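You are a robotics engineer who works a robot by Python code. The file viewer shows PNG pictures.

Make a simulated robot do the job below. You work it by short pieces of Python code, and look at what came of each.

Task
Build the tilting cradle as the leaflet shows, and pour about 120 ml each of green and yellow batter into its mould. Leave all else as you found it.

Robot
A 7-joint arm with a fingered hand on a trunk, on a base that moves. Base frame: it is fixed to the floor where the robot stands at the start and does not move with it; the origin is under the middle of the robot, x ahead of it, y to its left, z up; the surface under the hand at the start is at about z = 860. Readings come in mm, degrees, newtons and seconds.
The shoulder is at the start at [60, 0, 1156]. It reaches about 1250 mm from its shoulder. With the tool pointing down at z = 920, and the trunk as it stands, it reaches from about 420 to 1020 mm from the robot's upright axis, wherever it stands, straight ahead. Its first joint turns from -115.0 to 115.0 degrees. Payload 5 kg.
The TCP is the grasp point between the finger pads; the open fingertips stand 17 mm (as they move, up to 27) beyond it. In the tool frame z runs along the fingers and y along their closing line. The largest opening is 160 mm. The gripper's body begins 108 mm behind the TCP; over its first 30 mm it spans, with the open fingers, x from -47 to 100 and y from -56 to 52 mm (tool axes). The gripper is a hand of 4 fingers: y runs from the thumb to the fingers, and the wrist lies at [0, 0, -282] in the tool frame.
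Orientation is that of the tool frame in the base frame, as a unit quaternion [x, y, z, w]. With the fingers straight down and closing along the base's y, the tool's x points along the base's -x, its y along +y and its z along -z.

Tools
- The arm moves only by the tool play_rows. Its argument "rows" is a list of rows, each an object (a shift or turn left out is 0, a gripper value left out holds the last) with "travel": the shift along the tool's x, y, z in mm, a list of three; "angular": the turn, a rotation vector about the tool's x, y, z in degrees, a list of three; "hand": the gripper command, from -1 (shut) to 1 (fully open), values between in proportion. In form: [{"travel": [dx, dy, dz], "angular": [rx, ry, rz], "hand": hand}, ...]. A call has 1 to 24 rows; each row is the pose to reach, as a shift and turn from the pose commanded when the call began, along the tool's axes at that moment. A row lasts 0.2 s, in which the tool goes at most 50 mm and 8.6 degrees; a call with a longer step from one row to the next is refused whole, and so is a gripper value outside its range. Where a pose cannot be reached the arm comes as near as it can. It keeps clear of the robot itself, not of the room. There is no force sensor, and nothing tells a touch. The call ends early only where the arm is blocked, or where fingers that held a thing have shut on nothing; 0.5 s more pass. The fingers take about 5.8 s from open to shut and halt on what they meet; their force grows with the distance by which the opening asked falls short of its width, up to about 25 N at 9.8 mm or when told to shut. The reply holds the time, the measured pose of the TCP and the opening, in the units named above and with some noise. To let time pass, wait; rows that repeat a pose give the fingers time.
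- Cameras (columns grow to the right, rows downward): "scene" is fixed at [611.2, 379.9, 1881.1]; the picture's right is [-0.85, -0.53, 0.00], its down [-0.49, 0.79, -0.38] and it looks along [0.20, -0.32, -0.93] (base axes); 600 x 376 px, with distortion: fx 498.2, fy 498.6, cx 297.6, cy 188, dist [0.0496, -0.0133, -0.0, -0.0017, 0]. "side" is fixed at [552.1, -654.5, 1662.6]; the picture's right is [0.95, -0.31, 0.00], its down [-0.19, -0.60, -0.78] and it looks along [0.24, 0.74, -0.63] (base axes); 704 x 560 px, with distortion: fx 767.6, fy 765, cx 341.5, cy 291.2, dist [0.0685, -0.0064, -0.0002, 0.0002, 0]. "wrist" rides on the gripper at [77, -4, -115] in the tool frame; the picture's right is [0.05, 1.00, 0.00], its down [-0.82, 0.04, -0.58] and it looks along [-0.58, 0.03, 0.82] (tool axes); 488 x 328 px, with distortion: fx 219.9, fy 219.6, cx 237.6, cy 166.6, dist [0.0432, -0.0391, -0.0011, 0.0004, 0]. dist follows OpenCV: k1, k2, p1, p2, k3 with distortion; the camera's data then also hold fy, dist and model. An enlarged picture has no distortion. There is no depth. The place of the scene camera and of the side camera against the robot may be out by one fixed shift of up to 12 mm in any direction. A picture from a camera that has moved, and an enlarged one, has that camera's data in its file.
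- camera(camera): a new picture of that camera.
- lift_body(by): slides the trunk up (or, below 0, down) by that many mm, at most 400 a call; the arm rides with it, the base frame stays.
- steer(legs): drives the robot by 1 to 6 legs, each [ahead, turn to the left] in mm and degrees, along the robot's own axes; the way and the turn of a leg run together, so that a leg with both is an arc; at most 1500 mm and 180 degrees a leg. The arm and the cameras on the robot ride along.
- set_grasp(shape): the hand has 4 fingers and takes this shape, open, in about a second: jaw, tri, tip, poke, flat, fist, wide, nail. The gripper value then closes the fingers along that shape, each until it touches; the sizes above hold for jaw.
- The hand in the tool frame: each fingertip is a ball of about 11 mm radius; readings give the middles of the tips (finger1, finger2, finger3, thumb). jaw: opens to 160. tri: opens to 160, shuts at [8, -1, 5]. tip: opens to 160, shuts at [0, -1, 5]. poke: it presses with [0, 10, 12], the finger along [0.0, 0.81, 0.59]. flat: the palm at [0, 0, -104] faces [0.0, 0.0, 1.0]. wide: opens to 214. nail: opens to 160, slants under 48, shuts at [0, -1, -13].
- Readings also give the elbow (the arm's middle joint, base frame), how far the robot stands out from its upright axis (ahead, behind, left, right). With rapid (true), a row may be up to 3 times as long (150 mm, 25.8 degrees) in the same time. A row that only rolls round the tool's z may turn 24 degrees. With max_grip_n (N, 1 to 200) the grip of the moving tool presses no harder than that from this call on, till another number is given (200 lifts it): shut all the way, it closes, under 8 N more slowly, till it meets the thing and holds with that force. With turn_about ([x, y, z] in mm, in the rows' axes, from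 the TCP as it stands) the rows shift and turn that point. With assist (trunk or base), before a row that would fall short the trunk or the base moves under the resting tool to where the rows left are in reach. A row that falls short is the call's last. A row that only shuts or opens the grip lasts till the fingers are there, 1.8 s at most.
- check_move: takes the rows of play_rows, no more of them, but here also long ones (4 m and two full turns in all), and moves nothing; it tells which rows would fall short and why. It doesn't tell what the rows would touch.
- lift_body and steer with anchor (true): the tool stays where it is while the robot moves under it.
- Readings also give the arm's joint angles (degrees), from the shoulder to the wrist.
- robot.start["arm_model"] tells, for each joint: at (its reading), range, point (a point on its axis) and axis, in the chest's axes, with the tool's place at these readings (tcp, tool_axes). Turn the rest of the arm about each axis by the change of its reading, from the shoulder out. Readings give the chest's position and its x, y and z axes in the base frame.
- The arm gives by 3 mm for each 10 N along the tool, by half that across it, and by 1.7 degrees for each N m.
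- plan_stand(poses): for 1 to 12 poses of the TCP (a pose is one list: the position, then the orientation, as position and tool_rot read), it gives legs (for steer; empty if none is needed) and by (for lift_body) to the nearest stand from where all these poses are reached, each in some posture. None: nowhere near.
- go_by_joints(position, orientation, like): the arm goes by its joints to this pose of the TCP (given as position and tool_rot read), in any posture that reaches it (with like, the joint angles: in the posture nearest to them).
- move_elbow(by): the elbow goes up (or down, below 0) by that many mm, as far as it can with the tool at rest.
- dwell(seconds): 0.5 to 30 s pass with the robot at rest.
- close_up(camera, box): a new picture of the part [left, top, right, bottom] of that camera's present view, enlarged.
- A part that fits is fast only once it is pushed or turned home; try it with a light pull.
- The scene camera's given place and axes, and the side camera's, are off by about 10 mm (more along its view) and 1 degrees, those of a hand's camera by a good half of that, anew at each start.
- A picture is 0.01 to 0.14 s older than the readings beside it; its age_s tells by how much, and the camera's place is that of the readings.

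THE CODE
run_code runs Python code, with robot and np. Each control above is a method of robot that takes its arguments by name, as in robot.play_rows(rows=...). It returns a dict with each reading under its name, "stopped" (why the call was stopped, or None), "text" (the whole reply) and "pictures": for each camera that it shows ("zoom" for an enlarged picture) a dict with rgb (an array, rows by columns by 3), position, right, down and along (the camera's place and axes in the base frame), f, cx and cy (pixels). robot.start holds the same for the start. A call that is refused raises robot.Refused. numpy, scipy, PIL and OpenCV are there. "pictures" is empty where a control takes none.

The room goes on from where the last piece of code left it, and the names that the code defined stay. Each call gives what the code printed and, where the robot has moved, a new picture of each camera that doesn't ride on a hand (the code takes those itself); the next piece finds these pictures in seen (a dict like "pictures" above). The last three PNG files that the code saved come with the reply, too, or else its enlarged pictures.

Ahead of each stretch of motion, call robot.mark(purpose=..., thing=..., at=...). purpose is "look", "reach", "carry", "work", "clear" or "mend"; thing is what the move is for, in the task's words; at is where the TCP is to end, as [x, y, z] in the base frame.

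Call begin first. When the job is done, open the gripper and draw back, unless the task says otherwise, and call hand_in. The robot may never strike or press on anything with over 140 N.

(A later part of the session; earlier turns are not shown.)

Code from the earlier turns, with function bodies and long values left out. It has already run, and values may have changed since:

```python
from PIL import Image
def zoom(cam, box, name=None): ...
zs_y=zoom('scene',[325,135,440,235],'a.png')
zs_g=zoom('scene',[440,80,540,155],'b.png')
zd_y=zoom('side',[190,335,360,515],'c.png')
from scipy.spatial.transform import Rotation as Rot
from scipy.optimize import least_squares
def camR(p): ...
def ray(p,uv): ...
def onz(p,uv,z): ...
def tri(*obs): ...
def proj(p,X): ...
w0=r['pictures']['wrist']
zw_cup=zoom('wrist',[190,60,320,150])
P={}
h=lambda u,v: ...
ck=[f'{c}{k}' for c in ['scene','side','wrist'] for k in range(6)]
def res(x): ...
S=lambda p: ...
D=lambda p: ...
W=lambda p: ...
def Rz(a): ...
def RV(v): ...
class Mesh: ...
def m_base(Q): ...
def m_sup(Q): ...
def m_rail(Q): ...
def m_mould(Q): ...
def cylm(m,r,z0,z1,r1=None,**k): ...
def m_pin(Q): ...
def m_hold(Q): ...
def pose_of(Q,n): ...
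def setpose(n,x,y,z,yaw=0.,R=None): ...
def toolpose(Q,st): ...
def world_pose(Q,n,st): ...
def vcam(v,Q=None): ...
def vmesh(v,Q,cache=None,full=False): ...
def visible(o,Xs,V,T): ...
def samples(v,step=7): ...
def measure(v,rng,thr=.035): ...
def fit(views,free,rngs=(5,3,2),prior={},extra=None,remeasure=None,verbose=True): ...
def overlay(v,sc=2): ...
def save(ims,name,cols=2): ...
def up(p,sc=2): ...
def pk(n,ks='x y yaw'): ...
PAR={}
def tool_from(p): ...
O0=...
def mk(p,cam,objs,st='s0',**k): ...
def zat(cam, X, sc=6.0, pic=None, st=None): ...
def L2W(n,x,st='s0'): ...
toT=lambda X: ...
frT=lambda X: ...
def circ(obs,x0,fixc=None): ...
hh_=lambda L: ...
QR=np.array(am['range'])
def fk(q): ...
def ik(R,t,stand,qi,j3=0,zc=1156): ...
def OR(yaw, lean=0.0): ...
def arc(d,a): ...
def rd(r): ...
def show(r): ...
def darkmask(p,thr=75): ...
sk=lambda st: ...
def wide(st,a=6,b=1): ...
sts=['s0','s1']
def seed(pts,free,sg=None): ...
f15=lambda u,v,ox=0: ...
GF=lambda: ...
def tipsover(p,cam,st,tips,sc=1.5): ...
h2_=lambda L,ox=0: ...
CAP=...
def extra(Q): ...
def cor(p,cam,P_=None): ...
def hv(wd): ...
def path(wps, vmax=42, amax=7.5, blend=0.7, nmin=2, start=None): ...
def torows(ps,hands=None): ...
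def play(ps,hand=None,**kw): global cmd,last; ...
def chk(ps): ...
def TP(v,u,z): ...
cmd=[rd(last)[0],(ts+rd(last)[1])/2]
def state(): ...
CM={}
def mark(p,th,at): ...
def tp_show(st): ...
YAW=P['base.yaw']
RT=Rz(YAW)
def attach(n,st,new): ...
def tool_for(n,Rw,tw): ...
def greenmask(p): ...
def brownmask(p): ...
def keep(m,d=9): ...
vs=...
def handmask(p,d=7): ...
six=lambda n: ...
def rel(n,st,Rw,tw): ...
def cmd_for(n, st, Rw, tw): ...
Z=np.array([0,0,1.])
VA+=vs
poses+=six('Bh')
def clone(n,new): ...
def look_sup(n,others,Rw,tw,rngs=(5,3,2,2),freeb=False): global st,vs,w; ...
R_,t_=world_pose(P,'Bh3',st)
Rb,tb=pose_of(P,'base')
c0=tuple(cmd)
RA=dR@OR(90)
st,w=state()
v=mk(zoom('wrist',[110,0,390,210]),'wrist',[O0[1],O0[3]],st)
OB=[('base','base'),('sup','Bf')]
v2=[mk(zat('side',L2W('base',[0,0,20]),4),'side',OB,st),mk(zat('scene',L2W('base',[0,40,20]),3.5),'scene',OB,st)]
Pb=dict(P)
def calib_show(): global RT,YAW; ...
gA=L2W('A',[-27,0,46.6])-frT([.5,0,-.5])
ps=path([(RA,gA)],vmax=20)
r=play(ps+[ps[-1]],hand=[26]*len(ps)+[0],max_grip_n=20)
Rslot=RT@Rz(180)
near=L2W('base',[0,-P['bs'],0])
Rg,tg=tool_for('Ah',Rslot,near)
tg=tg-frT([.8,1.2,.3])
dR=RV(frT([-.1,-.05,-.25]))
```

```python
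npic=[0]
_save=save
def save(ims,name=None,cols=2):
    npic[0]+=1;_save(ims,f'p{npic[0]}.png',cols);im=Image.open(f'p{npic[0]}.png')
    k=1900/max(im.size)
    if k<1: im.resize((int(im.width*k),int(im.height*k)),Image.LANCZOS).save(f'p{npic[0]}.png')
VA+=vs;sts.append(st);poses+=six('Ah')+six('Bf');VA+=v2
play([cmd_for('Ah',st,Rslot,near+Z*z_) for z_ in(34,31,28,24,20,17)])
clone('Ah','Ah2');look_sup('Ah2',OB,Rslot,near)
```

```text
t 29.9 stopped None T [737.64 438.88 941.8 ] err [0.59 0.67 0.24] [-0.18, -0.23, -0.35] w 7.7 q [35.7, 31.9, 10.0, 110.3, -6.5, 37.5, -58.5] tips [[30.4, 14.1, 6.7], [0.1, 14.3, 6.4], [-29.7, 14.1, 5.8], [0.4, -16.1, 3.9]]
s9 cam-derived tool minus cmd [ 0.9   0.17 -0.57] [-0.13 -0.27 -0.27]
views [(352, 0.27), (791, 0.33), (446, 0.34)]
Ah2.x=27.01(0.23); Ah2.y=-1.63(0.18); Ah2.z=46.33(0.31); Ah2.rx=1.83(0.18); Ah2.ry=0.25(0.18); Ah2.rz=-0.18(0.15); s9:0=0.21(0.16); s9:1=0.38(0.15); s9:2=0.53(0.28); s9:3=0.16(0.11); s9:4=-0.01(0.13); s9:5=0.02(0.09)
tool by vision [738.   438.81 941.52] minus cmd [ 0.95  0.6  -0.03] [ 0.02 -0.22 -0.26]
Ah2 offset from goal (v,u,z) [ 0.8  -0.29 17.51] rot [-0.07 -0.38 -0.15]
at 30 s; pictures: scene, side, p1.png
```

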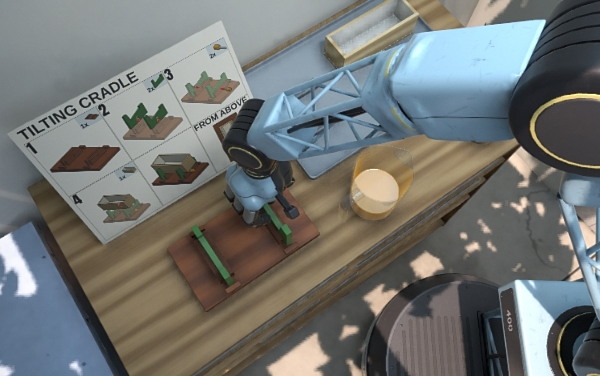

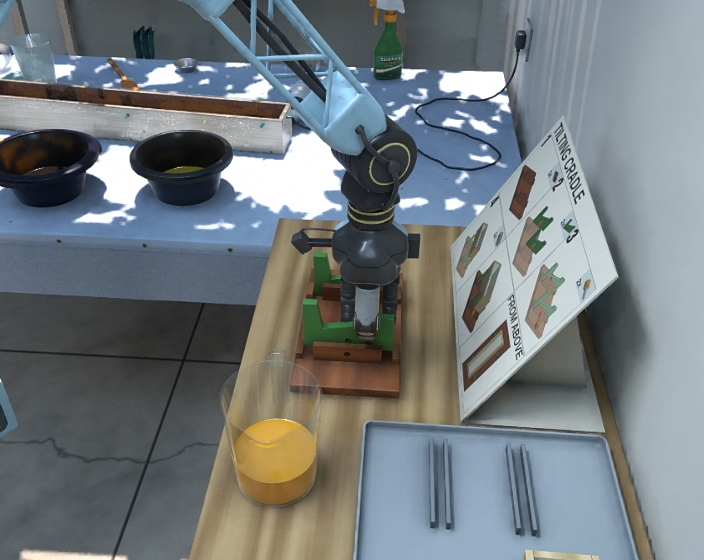

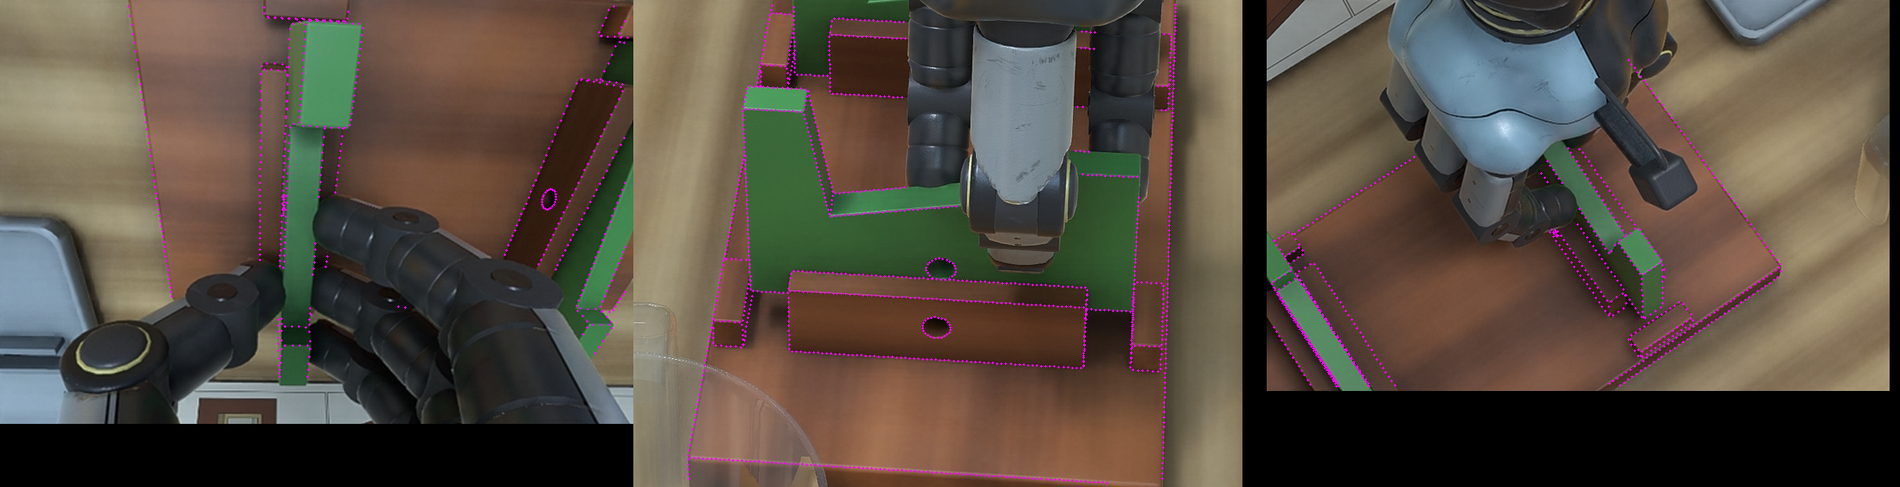

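```python
n2=near+frT([-.25,0,0]);Rq=RV(frT([0,-.15,0]))@Rslot
g=cmd_for('Ah2',st,Rq,n2-Z*2.3);mark('work','second green support',g[1])
play([cmd_for('Ah2',st,Rq,n2+Z*z_) for z_ in(14.5,10,4,0,-2.3)])
clone('Ah2','Ah3');look_sup('Ah3',OB,Rslot,near)
```

```text
t 31.2 stopped None T [734.4  439.37 924.1 ] err [-1.79  0.86  2.46] [0.23, 0.1, -0.02] w 7.8 q [36.1, 33.5, 10.3, 110.4, -6.4, 36.1, -59.2] tips [[30.4, 12.6, 6.1], [-0.3, 12.7, 5.4], [-30.1, 13.0, 5.7], [0.4, -16.1, 3.9]]
s10 cam-derived tool minus cmd [0.84 0.7  1.74] [ 0.3  -0.01  0.14]
views [(292, 0.23), (795, 0.37), (457, 0.32)]
Ah3.x=27.02(0.26); Ah3.y=-1.76(0.20); Ah3.z=46.31(0.29); Ah3.rx=1.60(0.19); Ah3.ry=0.28(0.20); Ah3.rz=-0.47(0.14); s10:0=0.11(0.17); s10:1=0.50(0.14); s10:2=0.94(0.25); s10:3=-0.03(0.12); s10:4=-0.00(0.16); s10:5=-0.08(0.10)
tool by vision [736.94 439.72 924.33] minus cmd [0.75 1.2  2.69] [ 0.27 -0.02  0.06]
Ah3 offset from goal (v,u,z) [-0.62  0.51  0.53] rot [0.48 0.03 0.03]
at 31 s; pictures: scene, side, p2.png
```

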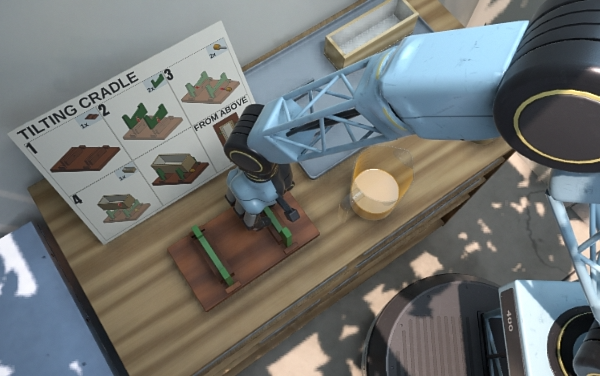

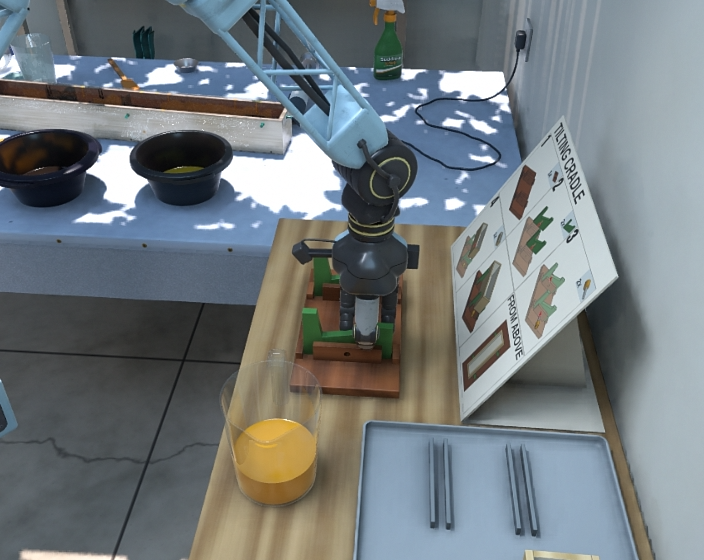

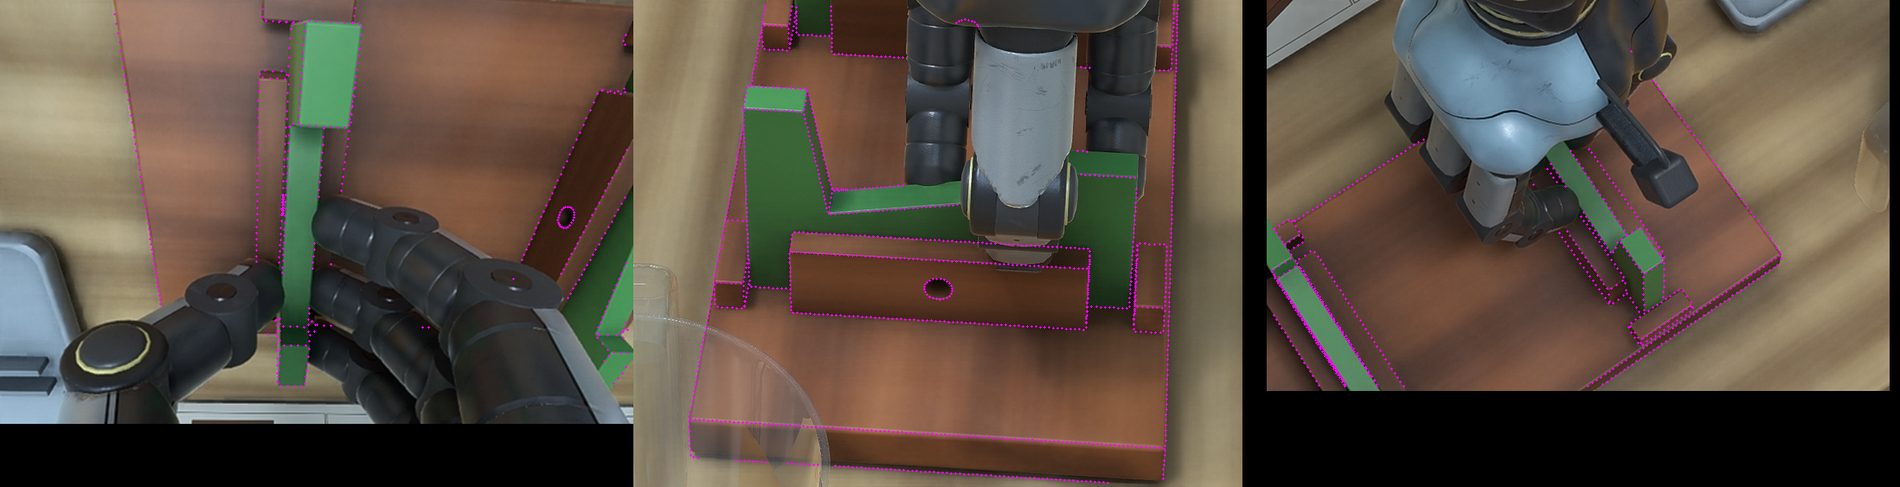

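```python
R_,t_=world_pose(P,'Ah3',st);Rb,tb=pose_of(P,'base');PAR['Af']='base';setpose('Af',*(Rb.T@(t_-tb)),0.,Rz(180))
w9=w
c0=tuple(cmd);p1=(OR(179,-6),TP(752,405,1035));mark('clear','second green support',p1[1])
u1=(c0[0],c0[1]+frT([.4,-.3,1.8]))
play([u1,u1]+path([(c0[0],c0[1]+Z*65),p1],start=u1,vmax=38),hand=[None,24]+[60]*22)
r=robot.set_grasp(shape='tip');last=r;show(r)
st,w=state()
OB=[('base','base'),('sup','Bf'),('sup','Af')]
v2=[mk(zat('side',L2W('base',[0,0,20]),4),'side',OB,st),mk(zat('scene',L2W('base',[0,-20,20]),3.5),'scene',OB,st),mk(zoom('wrist',[170,0,420,170]),'wrist',OB,st)]
for v in v2: v['mask']=handmask(v['p'])
Pb=dict(P);fit(v2,pk('base')+six('Af')+sk(st),rngs=(3,2,2),prior=wide(st,2,.3));print([round(P[k]-Pb[k],2) for k in pk('base')]);tp_show(st)
save([overlay(v2[0],1),overlay(v2[1],1.2),overlay(v2[2],1.5),up(w,1.5)])
hz=[zat('side',cmd[1]+Z*80,2.5),zat('scene',cmd[1]+Z*80,2.5)];save([up(hz[0],1.3),up(hz[1],1.5)])
```

```text
t 34.0 stopped None T [ 749.98  404.48 1037.  ] err [-2.02 -0.52  2.  ] [0.44, -0.01, 0.04] w 59.1 q [36.6, 22.3, 8.5, 111.5, -8.3, 41.2, -58.2] tips [[30.5, 41.2, 6.8], [0.5, 39.6, 5.6], [-29.4, 39.4, 5.2], [0.4, -41.9, 3.1]]
t 34.9 stopped None T [ 749.79  404.94 1034.1 ] err [-2.21 -0.06 -0.9 ] [0.3, 0.08, 0.03] w 158.9 q [36.5, 22.3, 8.4, 111.5, -8.4, 41.3, -58.1] tips [[30.0, 117.9, -10.0], [-0.2, 89.8, 5.9], [-30.6, 118.3, -9.8], [0.2, -89.2, 5.1]]
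s11 cam-derived tool minus cmd [-1.25  0.38 -0.08] [0.23 0.11 0.09]
views [(808, 0.25), (651, 0.28), (467, 0.23)]
base.x=851.66(0.05); base.y=195.30(0.05); base.yaw=-22.70(0.03); Af.x=-0.58(0.18); Af.y=-69.67(0.24); Af.z=0.13(0.15); Af.rx=-0.09(0.26); Af.ry=0.09(0.16); Af.rz=-0.00(0.16); s11:0=0.30(0.40); s11:1=-0.54(0.32); s11:2=0.31(0.43); s11:3=-0.00(0.13); s11:4=-0.12(0.15); s11:5=-0.12(0.09)
[-0.03, 0.07, 0.02]
tool by vision [ 751.23  404.99 1035.24] minus cmd [-0.77 -0.01  0.24] [ 0.27 -0.01 -0.03]
at 35 s; pictures: scene, side, p3.png, p4.png
```

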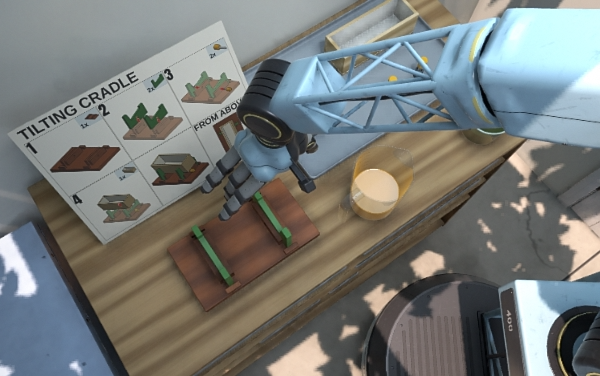

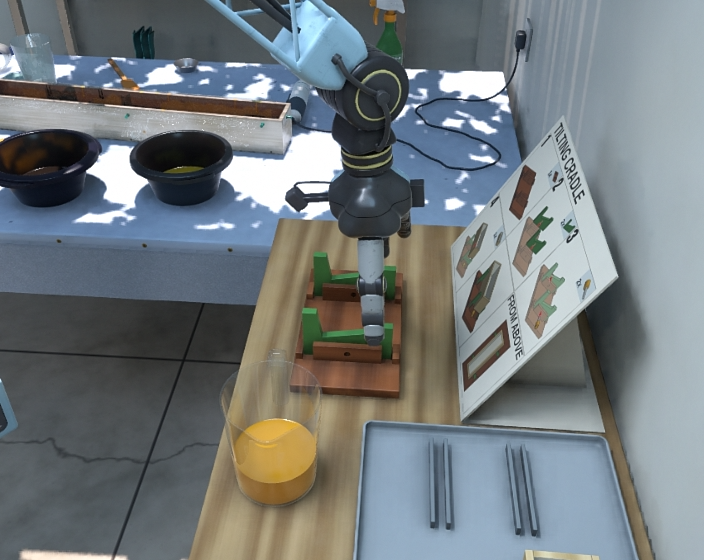

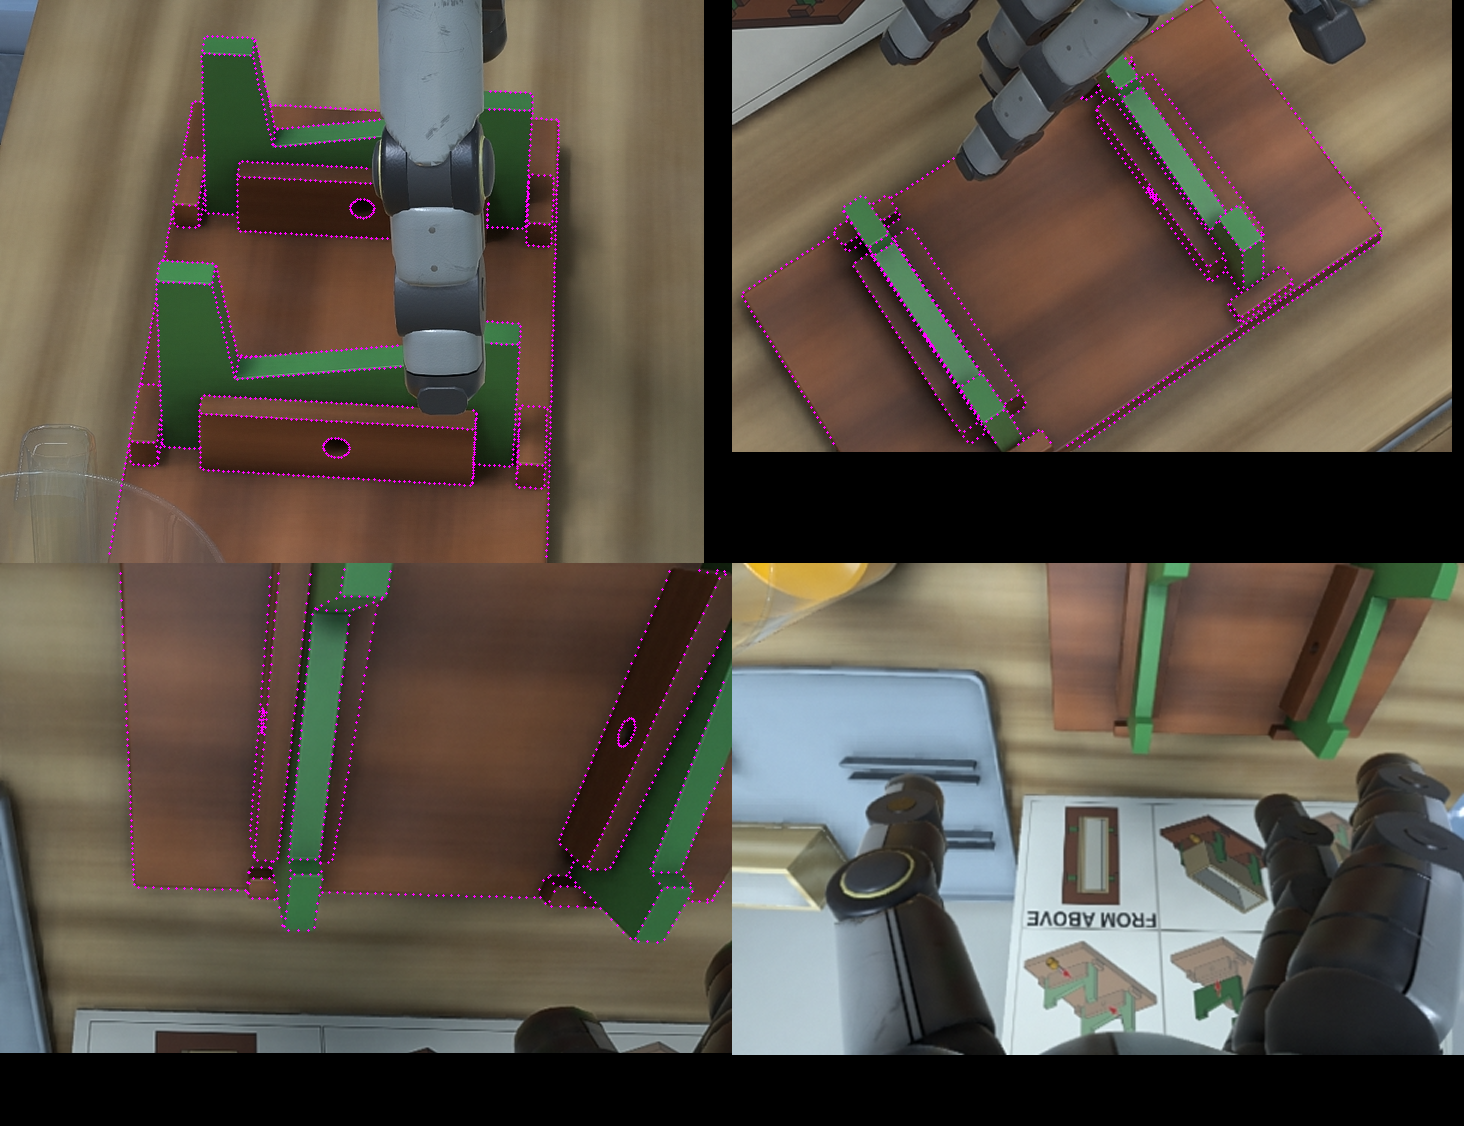

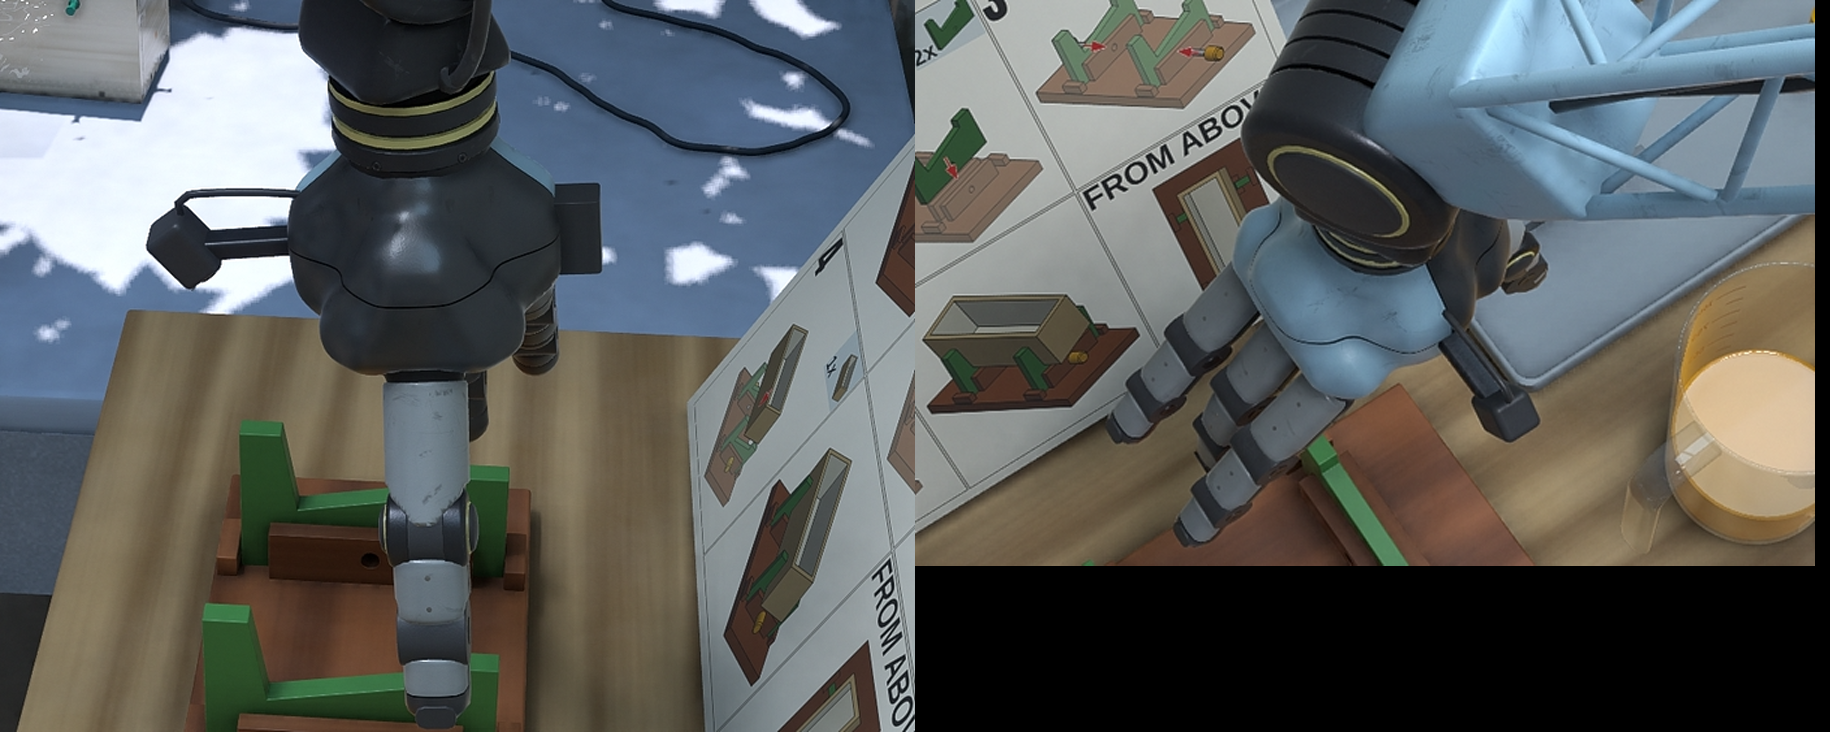

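```python
VA+=v2;sts.append(st);poses+=six('Af')
fit(VA,GF(),rngs=(2,),extra=extra,remeasure=[],verbose=False);calib_show()
def Wv(p,s_): return vcam(mk(p,'wrist',[],s_))
def toolpt(p,uv,x,s_='s1'):
    R,t=toolpose(P,s_);o,d=ray(Wv(p,s_),uv);o=R.T@(o-t);d=R.T@d;return o+d*(x-o[0])/d[0]
R,t=toolpose(P,'s1')
for (v1,a),(v2_,b) in CAP: print(R.T@(tri((vcam(v1),a),(vcam(v2_),b))[0]-t))
for n,uv,x in [('thumb knuckle open',(101,206),17),('thumb knuckle 9',(139,198),17),('thumb distal 9',(202,164),13.5),('f knuckle 9',(368,159),43),('f distal 9',(307,123),41.5)]: print(n,toolpt(w0,uv,x))
print('ext',toolpt(w0,((1412-732)/1.5,(836-563)/1.5),43))
rimc=circ([(S(zs_g),[(181,148),(283,60),(427,187),(320,276),(390,100),(215,233)]),(Wv(zw_cup,'s0'),hh_([(351,360),(636,89),(870,315),(590,592),(800,155),(420,525)]))],[660,-90,950,50]);print('cup rim',rimc)
rimj=circ([(S(zs_y),[(189,135),(298,38),(310,251),(225,215),(215,72)]),(D(zd_y),[(178,205),(345,81),(498,200),(230,115),(460,118)])],[630,220,1000,55]);print('jug rim',rimj)
print('handle',toT(onz(D(zd_y),(335,46),993)),toT(onz(D(zd_y),(386,47),993)),toT(onz(S(zs_y),(140,250),985)),toT(onz(S(zs_y),(160,282),985)))
ha=zoom('scene',[325,180,385,230]);hb=zoom('side',[245,340,315,415]);save([up(ha,1.5),up(hb,1.2)])
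```

```text
scene0=-1.80; scene1=-11.90; scene2=-2.81; scene3=-0.98; scene4=0.30; scene5=-0.64; side0=0.92; side1=9.95; side2=-0.79; side3=0.94; side4=0.33; side5=-0.09; wrist0=-4.47; wrist1=-3.38; wrist2=-20.35; wrist3=0.33; wrist4=-0.21; wrist5=0.20; scenef=-0.19; sidef=-0.02; wristf=-0.21
s0 [-0.72  0.61 -0.38  0.05  0.1   0.05]
s1 [-0.55 -0.22 -0.72  0.01 -0.05 -0.07]
s2 [ 0.61 -0.81 -0.24 -0.03 -0.02  0.09]
s4 [-0.22  0.53  0.85 -0.02  0.02 -0.03]
s7 [ 0.05  0.78 -0.12  0.02  0.01  0.02]
s8 [ 0.61 -0.54  0.46  0.01 -0.05 -0.02]
s11 [ 0.23 -0.27  0.16 -0.01 -0.04 -0.06]
base [710.11 509.02 877.41]
A [840.43 222.57 864.46]
M [960.28 -17.63 864.46]
P1 [820.19  32.32 904.27]
P2 [820.09 -57.78 904.27]
tool by vision [941.4  250.87 966.15] minus cmd [ 0.06  0.72 -1.01] [0.26 0.03 0.05]
tool by vision [737.93 580.5  961.64] minus cmd [ 0.88  1.66 -0.2 ] [0.17 0.06 0.29]
tool by vision [840.73 195.22 950.39] minus cmd [ 0.38  0.06 -0.73] [0.12 0.11 0.22]
tool by vision [736.82 438.85 960.  ] minus cmd [ 0.24  1.29 -1.04] [ 0.18  0.13 -0.03]
tool by vision [ 751.16  405.04 1035.08] minus cmd [-0.94  0.22  0.08] [0.24 0.07 0.03]
[ 41.38  85.21 -19.27]
[ 42.06  71.36 -57.44]
[ 13.67 -85.88 -17.96]
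thumb knuckle open [ 17.   -67.3  -58.24]
thumb knuckle 9 [ 17.   -52.69 -52.34]
thumb distal 9 [ 13.5  -27.92 -16.76]
f knuckle 9 [ 43.    47.84 -51.26]
f distal 9 [ 41.5   32.56 -12.2 ]
ext [ 43.    73.57 -65.31]
cup rim (array([629.23, -85.64, 930.81,  53.4 ]), 0.63)
jug rim (array([ 633.99,  224.02, 1004.11,   59.21]), 0.42)
handle [618.62 314.63 993.  ] [639.29 315.78 993.  ] [639.37 323.09 985.  ] [619.73 325.08 985.  ]
at 35 s; pictures: p5.png
```

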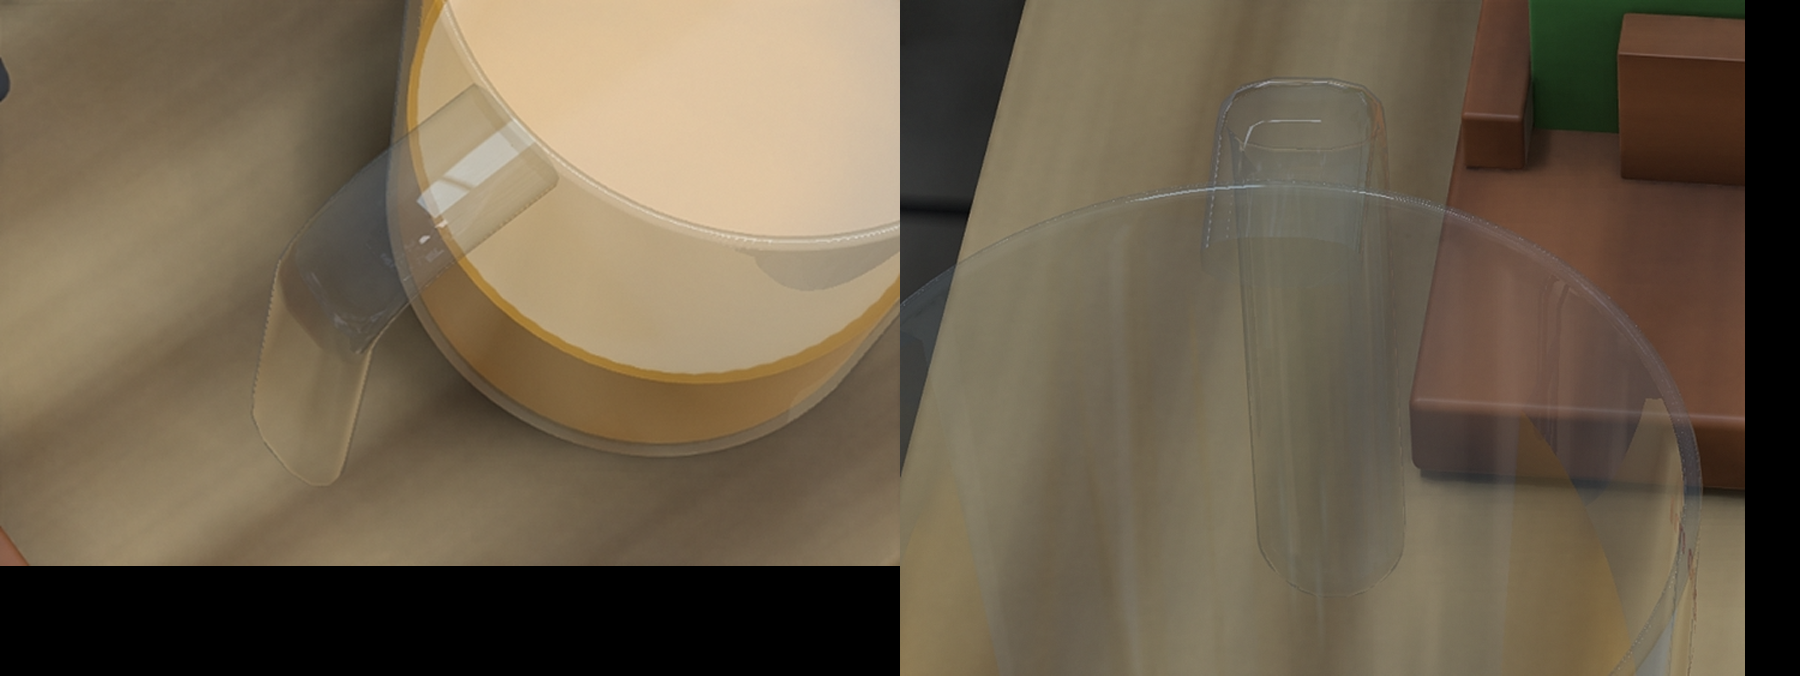

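```python
def boxsph(lo,hi,r,step=10):
    g=[np.linspace(l+r,h_-r,max(2,int((h_-l-2*r)/step)+2)) for l,h_ in zip(lo,hi)]
    A=np.array(np.meshgrid(*g)).reshape(3,-1).T;return np.c_[A,np.full(len(A),r)]
def chain(x,pts):
    out=[]
    for a,b in zip(pts,pts[1:]):
        for t in np.linspace(0,1,7): out.append([x,*(np.array(a)*(1-t)+np.array(b)*t)])
    return np.array(out)
FIX={'palm':np.vstack([boxsph([-50,-40,-167],[50,54,-104],8),boxsph([-40,-57,-155],[40,0,-104],8)]),'sbox':boxsph([-66,-15,-165],[-48,15,-128],2,6),
 'cam':np.array([[83.5,-4,-124,18.5],[83.5,3,-124,16.5],[83.5,-11,-124,16.5],[60,0,-128,9]]),'wrist':np.array([[0,0,-180,34],[0,0,-205,36],[0,0,-235,48],[0,0,-282,68]])}
def hand(wd,shape='jaw'):
    k=(wd-9)/151;mix=lambda a,b:tuple(np.array(a)*(1-k)+np.array(b)*k)
    f=[(32,-112,14),mix((49,-51,15),(72,-57,15)),mix((32.5,-12,12.5),(85,-19,12.5)),(wd/2+10.5,6,11)];f[1]=(f[1][0]+16*k*(1-k),)+f[1][1:]
    ex=[(32,-112,14),(75,-65,15),(103,-30,12.5),(118,-10,12)]
    th=[(-36,-115,16),mix((-54,-52,17.5),(-69,-58,17.5)),mix((-28,-17,14.5),(-86,-18,14.5)),(-wd/2-12.5,4,13)];th[1]=(th[1][0]-16*k*(1-k),)+th[1][1:]
    o=f if shape=='jaw' else ex
    return dict(FIX,f1=chain(30,o),f2=chain(0,f),f3=chain(-30,o),thumb=chain(0,th))
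def sdbox(p,lo,hi):
    lo=np.array(lo,float);hi=np.array(hi,float);q=np.abs(p-(lo+hi)/2)-(hi-lo)/2;return np.linalg.norm(np.maximum(q,0),axis=1)+np.minimum(q.max(1),0)
def sdcone(p,c,z0,z1,r0,r1):
    r=np.linalg.norm(p[:,:2]-c,axis=1)-np.interp(p[:,2],[z0,z1],[r0,r1]);dz=np.maximum(z0-p[:,2],p[:,2]-z1)
    return np.hypot(np.maximum(r,0),np.maximum(dz,0))+np.minimum(np.maximum(r,dz),0)
ZT=861.4;BV,BU,BZ=toT(L2W('base',[0,0,0]))
def sdleaf(p):
    d=-(p[:,0]-872)*.866+(p[:,2]-864)*.5;return np.maximum(d,sdbox(p,[872,327,850],[1090,752,1127]))
def sdsup(p,u): return np.min([sdbox(p,[BV-65,u-6,BZ],[BV-40,u+6,BZ+80]),sdbox(p,[BV+40,u-6,BZ],[BV+65,u+6,BZ+60]),sdbox(p,[BV-65,u-6,BZ],[BV+65,u+6,BZ+46]),sdbox(p,[BV-50,u-16.5,BZ],[BV+50,u+16.5,BZ+28])],0)
ENV={'table':lambda p:sdbox(p,[550,-245,0],[1095,830,ZT]),'wall':lambda p:1090-p[:,0],'leaf':sdleaf,
'tray':lambda p:np.minimum(sdbox(p,[741,-167,850],[1075,312,865]),np.maximum(sdbox(p,[741,-167,850],[1075,312,877]),-sdbox(p,[748,-160,800],[1068,305,990]))),
'rails':lambda p:np.minimum(sdbox(p,[828,157,860],[853,288,878]),sdbox(p,[928,157,860],[953,288,878])),
'jug':lambda p:np.minimum(sdcone(p,[634,224],ZT,1005,52,59.5),sdcone(p,[638,175],975,1006,12,23)),'handle':lambda p:sdbox(p,[618,280,888],[641,326,994]),
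'cup':lambda p:sdcone(p,[629.2,-85.6],ZT,931.5,43,53.5),'plate':lambda p:sdbox(p,[BV-78,BU-140,850],[BV+78,BU+140,BZ]),
'supN':lambda p:sdsup(p,BU-70),'supF':lambda p:sdsup(p,BU+70),'mould':lambda p:sdbox(p,[922,-128,860],[998.5,92.5,934.5]),
'P1':lambda p:sdcone(p,[820.2,32.3],860,928.3,10,9.5),'P2':lambda p:sdcone(p,[820.1,-57.8],860,928.3,10,9.5)}
def clear(ps,wd,shape='jaw',held=None,skip=(),thr=25):
    best={}
    for i,(R,t) in enumerate(ps):
        H=hand(wd[min(i,len(wd)-1)] if isinstance(wd,(list,np.ndarray)) else wd,shape)
        if held is not None: H['held']=held
        for hn,A in H.items():
            p=toT(A[:,:3]@R.T+t)
            for en,f in ENV.items():
                if en in skip: continue
                d=(f(p)-A[:,3]).min()
                if d<best.get((hn,en),(1e9,))[0]: best[hn,en]=(round(float(d),1),i)
    print(len(ps),'clearance',[(f'{a}-{b}',*v) for (a,b),v in sorted(best.items(),key=lambda x:x[1]) if v[0]<thr])
AP=66;PIN=np.array([0,-.5,5.3])
def pinpick(n,yaw):
    R=OR(yaw,-AP);return R,L2W(n,[0,0,13.5])-R@PIN
def pinins(sg,depth,pitch=0,roll=0):
    # sg=-1 near hole, +1 far hole; depth of the tip in the hole
    d=frT([0,-sg,0]);tip=L2W('base',[0,sg*(P['bs']+P['wo']),14.5])+d*depth
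    Rp=RV(np.cross(Z,d)*pitch)@RV(d*roll);R=Rp@OR(90 if sg<0 else 270,90-AP)
    return R,tip-Rp@d*53.5-R@PIN
clear([pinpick('P1',171)],40,'tip');clear([pinpick('P2',150)],40,'tip',skip=['P1'])
for dp,pi_,ro in[(-3,0,0),(-3,7,0),(-3,7,4),(4,6,4),(10,3,4),(16,0,4),(40,0,4),(40,0,0)]: print(dp,pi_,ro,end=' ');clear([pinins(-1,dp,pi_,ro)],18,'tip')
clear([pinins(1,-3),pinins(1,40)],18,'tip')
g=pinpick('P1',171);pre=(g[0],g[1]+frT([-14,2,32]))
ps=path([(OR(174,-30),TP(800,130,1060)),(g[0],g[1]+frT([-15,5,110])),pre],vmax=28,amax=5.5)
clear(ps,np.maximum(42,160-5.5*np.arange(1,30)),'tip');chk(ps+[g])
```

```text
1 clearance [('thumb-P1', 9.4, 0), ('f2-P1', 10.4, 0), ('f1-rails', 12.2, 0), ('cam-table', 14.2, 0), ('f1-tray', 19.2, 0), ('f1-table', 23.2, 0)]
1 clearance [('thumb-P2', 9.4, 0), ('f2-P2', 10.4, 0), ('cam-table', 14.2, 0), ('palm-cup', 14.5, 0), ('f1-tray', 19.6, 0), ('f1-table', 23.2, 0), ('wrist-jug', 24.2, 0)]
-3 0 0 1 clearance [('palm-jug', -3.7, 0), ('thumb-plate', 3.1, 0), ('f2-plate', 3.2, 0), ('thumb-handle', 3.7, 0), ('sbox-jug', 5.7, 0), ('palm-handle', 12.6, 0), ('f3-tray', 14.2, 0), ('thumb-table', 18.7, 0), ('f2-table', 18.9, 0), ('f3-table', 20.3, 0)]
-3 7 0 1 clearance [('thumb-handle', 9.3, 0), ('f2-plate', 9.5, 0), ('thumb-plate', 9.5, 0), ('palm-jug', 11.5, 0), ('palm-handle', 13.8, 0), ('sbox-jug', 14.9, 0), ('f3-tray', 22.5, 0)]
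-3 7 4 1 clearance [('f2-plate', 8.2, 0), ('thumb-plate', 10.9, 0), ('thumb-handle', 12.2, 0), ('f3-tray', 15.7, 0), ('palm-jug', 16.1, 0), ('sbox-jug', 20.8, 0), ('palm-handle', 21.2, 0), ('f3-table', 22.7, 0), ('f2-table', 24.0, 0)]
4 6 4 1 clearance [('f2-plate', 7.0, 0), ('thumb-plate', 9.8, 0), ('thumb-handle', 16.9, 0), ('palm-jug', 19.7, 0), ('f3-tray', 20.2, 0), ('palm-handle', 20.5, 0), ('f3-table', 21.2, 0), ('sbox-jug', 23.0, 0), ('f2-table', 23.0, 0)]
10 3 4 1 clearance [('f2-plate', 4.3, 0), ('thumb-plate', 7.0, 0), ('f3-table', 16.6, 0), ('palm-jug', 17.7, 0), ('thumb-handle', 18.7, 0), ('palm-handle', 19.4, 0), ('f2-table', 20.3, 0), ('sbox-jug', 21.8, 0), ('thumb-table', 23.0, 0), ('f3-tray', 23.5, 0)]
16 0 4 1 clearance [('f2-plate', 1.5, 0), ('thumb-plate', 4.1, 0), ('f3-table', 12.0, 0), ('palm-jug', 15.4, 0), ('f2-table', 17.5, 0), ('palm-handle', 19.3, 0), ('thumb-handle', 20.1, 0), ('thumb-table', 20.2, 0), ('sbox-jug', 20.6, 0)]
40 0 4 1 clearance [('thumb-supN', 1.2, 0), ('f2-plate', 1.5, 0), ('f2-supN', 2.4, 0), ('thumb-plate', 4.1, 0), ('f3-table', 12.0, 0), ('f2-table', 17.5, 0), ('palm-handle', 19.9, 0), ('thumb-table', 20.2, 0), ('f1-supN', 20.7, 0)]
40 0 0 1 clearance [('thumb-supN', 1.2, 0), ('f2-supN', 2.4, 0), ('thumb-plate', 2.7, 0), ('f2-plate', 2.9, 0), ('palm-handle', 12.7, 0), ('thumb-table', 18.7, 0), ('f2-table', 18.9, 0), ('f1-supN', 20.2, 0), ('f3-table', 20.3, 0)]
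2 clearance [('thumb-supF', 1.2, 1), ('f2-supF', 2.4, 1), ('thumb-plate', 2.7, 1), ('f2-plate', 2.9, 1), ('f1-supF', 13.5, 1), ('thumb-table', 18.7, 1), ('f2-table', 18.9, 1), ('f3-table', 20.3, 1)]
21 clearance [('f2-P1', 22.7, 20), ('thumb-P1', 22.8, 20)]
22 every row is in reach
fingertips at the last pose, as now bent (base frame): [[808.0, -171.0, 896.0], [816.0, -209.0, 917.0], [829.0, -183.0, 951.0], [721.0, -361.0, 917.0]]
at 35 s; pictures: scene, side
```

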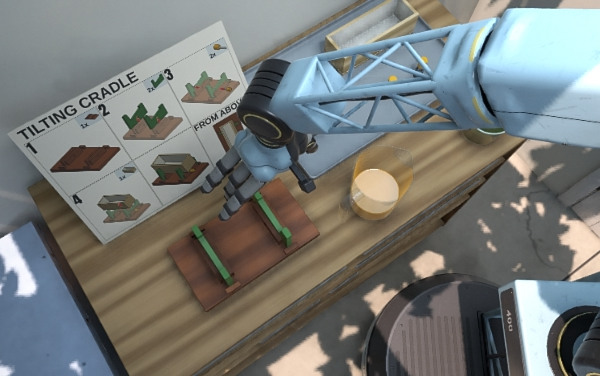

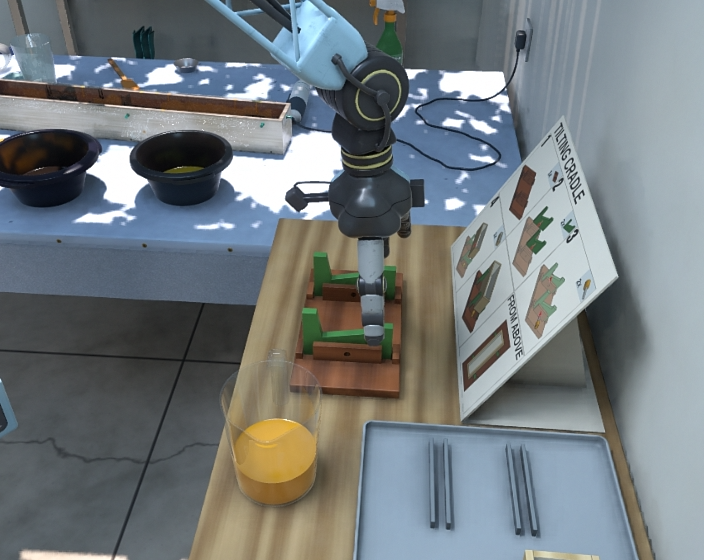

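```python
STAND=[177.6,48.5,30.9]
def simq(ps,q=None,verbose=True):
    q=np.array(last['joint angles'] if q is None else q,float);out=[];Rc=Rz(STAND[2]);tc=np.array([STAND[0],STAND[1],last['chest position'][2]])
    for R,t in ps:
        R=Rc.T@R;t=Rc.T@(t-tc);qp=q.copy()
        def res(q):
            a,b,_=fk(q);return np.r_[b-t,Rot.from_matrix(a.T@R).as_rotvec()*300,(q-qp)*.1]
        s=least_squares(res,np.clip(q,QR[:,0]+.1,QR[:,1]-.1),bounds=(QR[:,0],QR[:,1]));q=s.x;out.append(np.r_[q,np.linalg.norm(s.fun[:6])])
    out=np.array(out)
    if verbose: print(np.round(out[::-2][::-1]).astype(int),'max step',np.abs(np.diff(out[:,:7],axis=0)).max(0).round())
    return out
for yw in(174,180):
    ps=path([(OR(yw,-30),TP(800,130,1060)),(g[0],g[1]+frT([-15,5,110])),pre],vmax=28,amax=5.5);simq(ps)
```

```text
[[ 37  22   8 112  -9  41 -58   0]
 [ 39  19   6 116 -11  35 -60   0]
 [ 42  16   4 120 -13  29 -62   0]
 [ 46  15   2 123 -14  22 -64   0]
 [ 50  13   0 126 -15  16 -68   0]
 [ 54  13  -2 129 -16   7 -71   0]
 [ 44  14 -16 135 -11 -11 -76   0]
 [ 44  18 -19 141  -8 -31 -79   0]
 [ 47  25 -20 144  -8 -51 -79   0]
 [ 49  33 -19 144  -7 -63 -78   0]
 [ 50  39 -18 143  -6 -67 -78   0]] max step [ 6.  4.  8.  3.  4. 11.  4.]
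[[ 38  21   7 114 -10  38 -60   0]
 [ 42  18   6 118 -11  32 -63   0]
 [ 46  16   5 122 -12  26 -68   0]
 [ 51  14   4 125 -11  19 -74   0]
 [ 60  13   7 127  -8  13 -82   0]
 [ 67  13  10 130  -7   3 -87   0]
 [ 65  14   4 136  -5 -14 -89   0]
 [ 66  18   3 141  -4 -33 -90   0]
 [ 67  24   2 144  -4 -52 -90   0]
 [ 68  32   1 144  -4 -62 -90   0]
 [ 68  37   1 143  -4 -66 -91   0]] max step [ 5.  4.  3.  3.  2. 10.  4.]
at 35 s; pictures: none, as the robot has not moved
```

```python
pre=(g[0],g[1]+frT([-6,1,28]))
ps=path([(OR(179,-30),TP(805,130,1060)),(g[0],g[1]+frT([0,5,105])),pre],vmax=28,amax=5.5)
clear(ps,np.maximum(42,160-5.5*np.arange(1,30)),'tip')
mark('reach','first pin',g[1]);play(ps,hand=40)
st,w=state()
OP=O0[5:]
vs=[mk(zat('wrist',L2W('P1',[0,0,10]),2.2,st=st),'wrist',OP,st),mk(zat('scene',L2W('P1',[0,0,25]),5),'scene',OP,st)]
save([overlay(vs[0],2),overlay(vs[1],1.5),tipsover(w,'wrist',st,last['fingertips'],2),tipsover(vs[1]['p'],'scene',st,last['fingertips'],1.5)])
```

```text
22 clearance [('thumb-P1', 17.2, 21), ('f2-P1', 17.7, 21)]
t 39.9 stopped None T [807.93  34.37 947.7 ] err [-1.56 -0.21 -0.22] [-0.06, 0.26, -0.01] w 40.2 q [61.1, 38.0, -5.9, 142.2, -4.6, -66.0, -86.2] tips [[30.4, 122.7, -13.3], [-0.2, 29.7, 5.8], [-29.8, 124.9, -14.4], [0.5, -32.5, 3.8]]
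s12 cam-derived tool minus cmd [-1.57 -0.36  0.74] [-0.12  0.27 -0.18]
at 40 s; pictures: scene, side, p6.png
```

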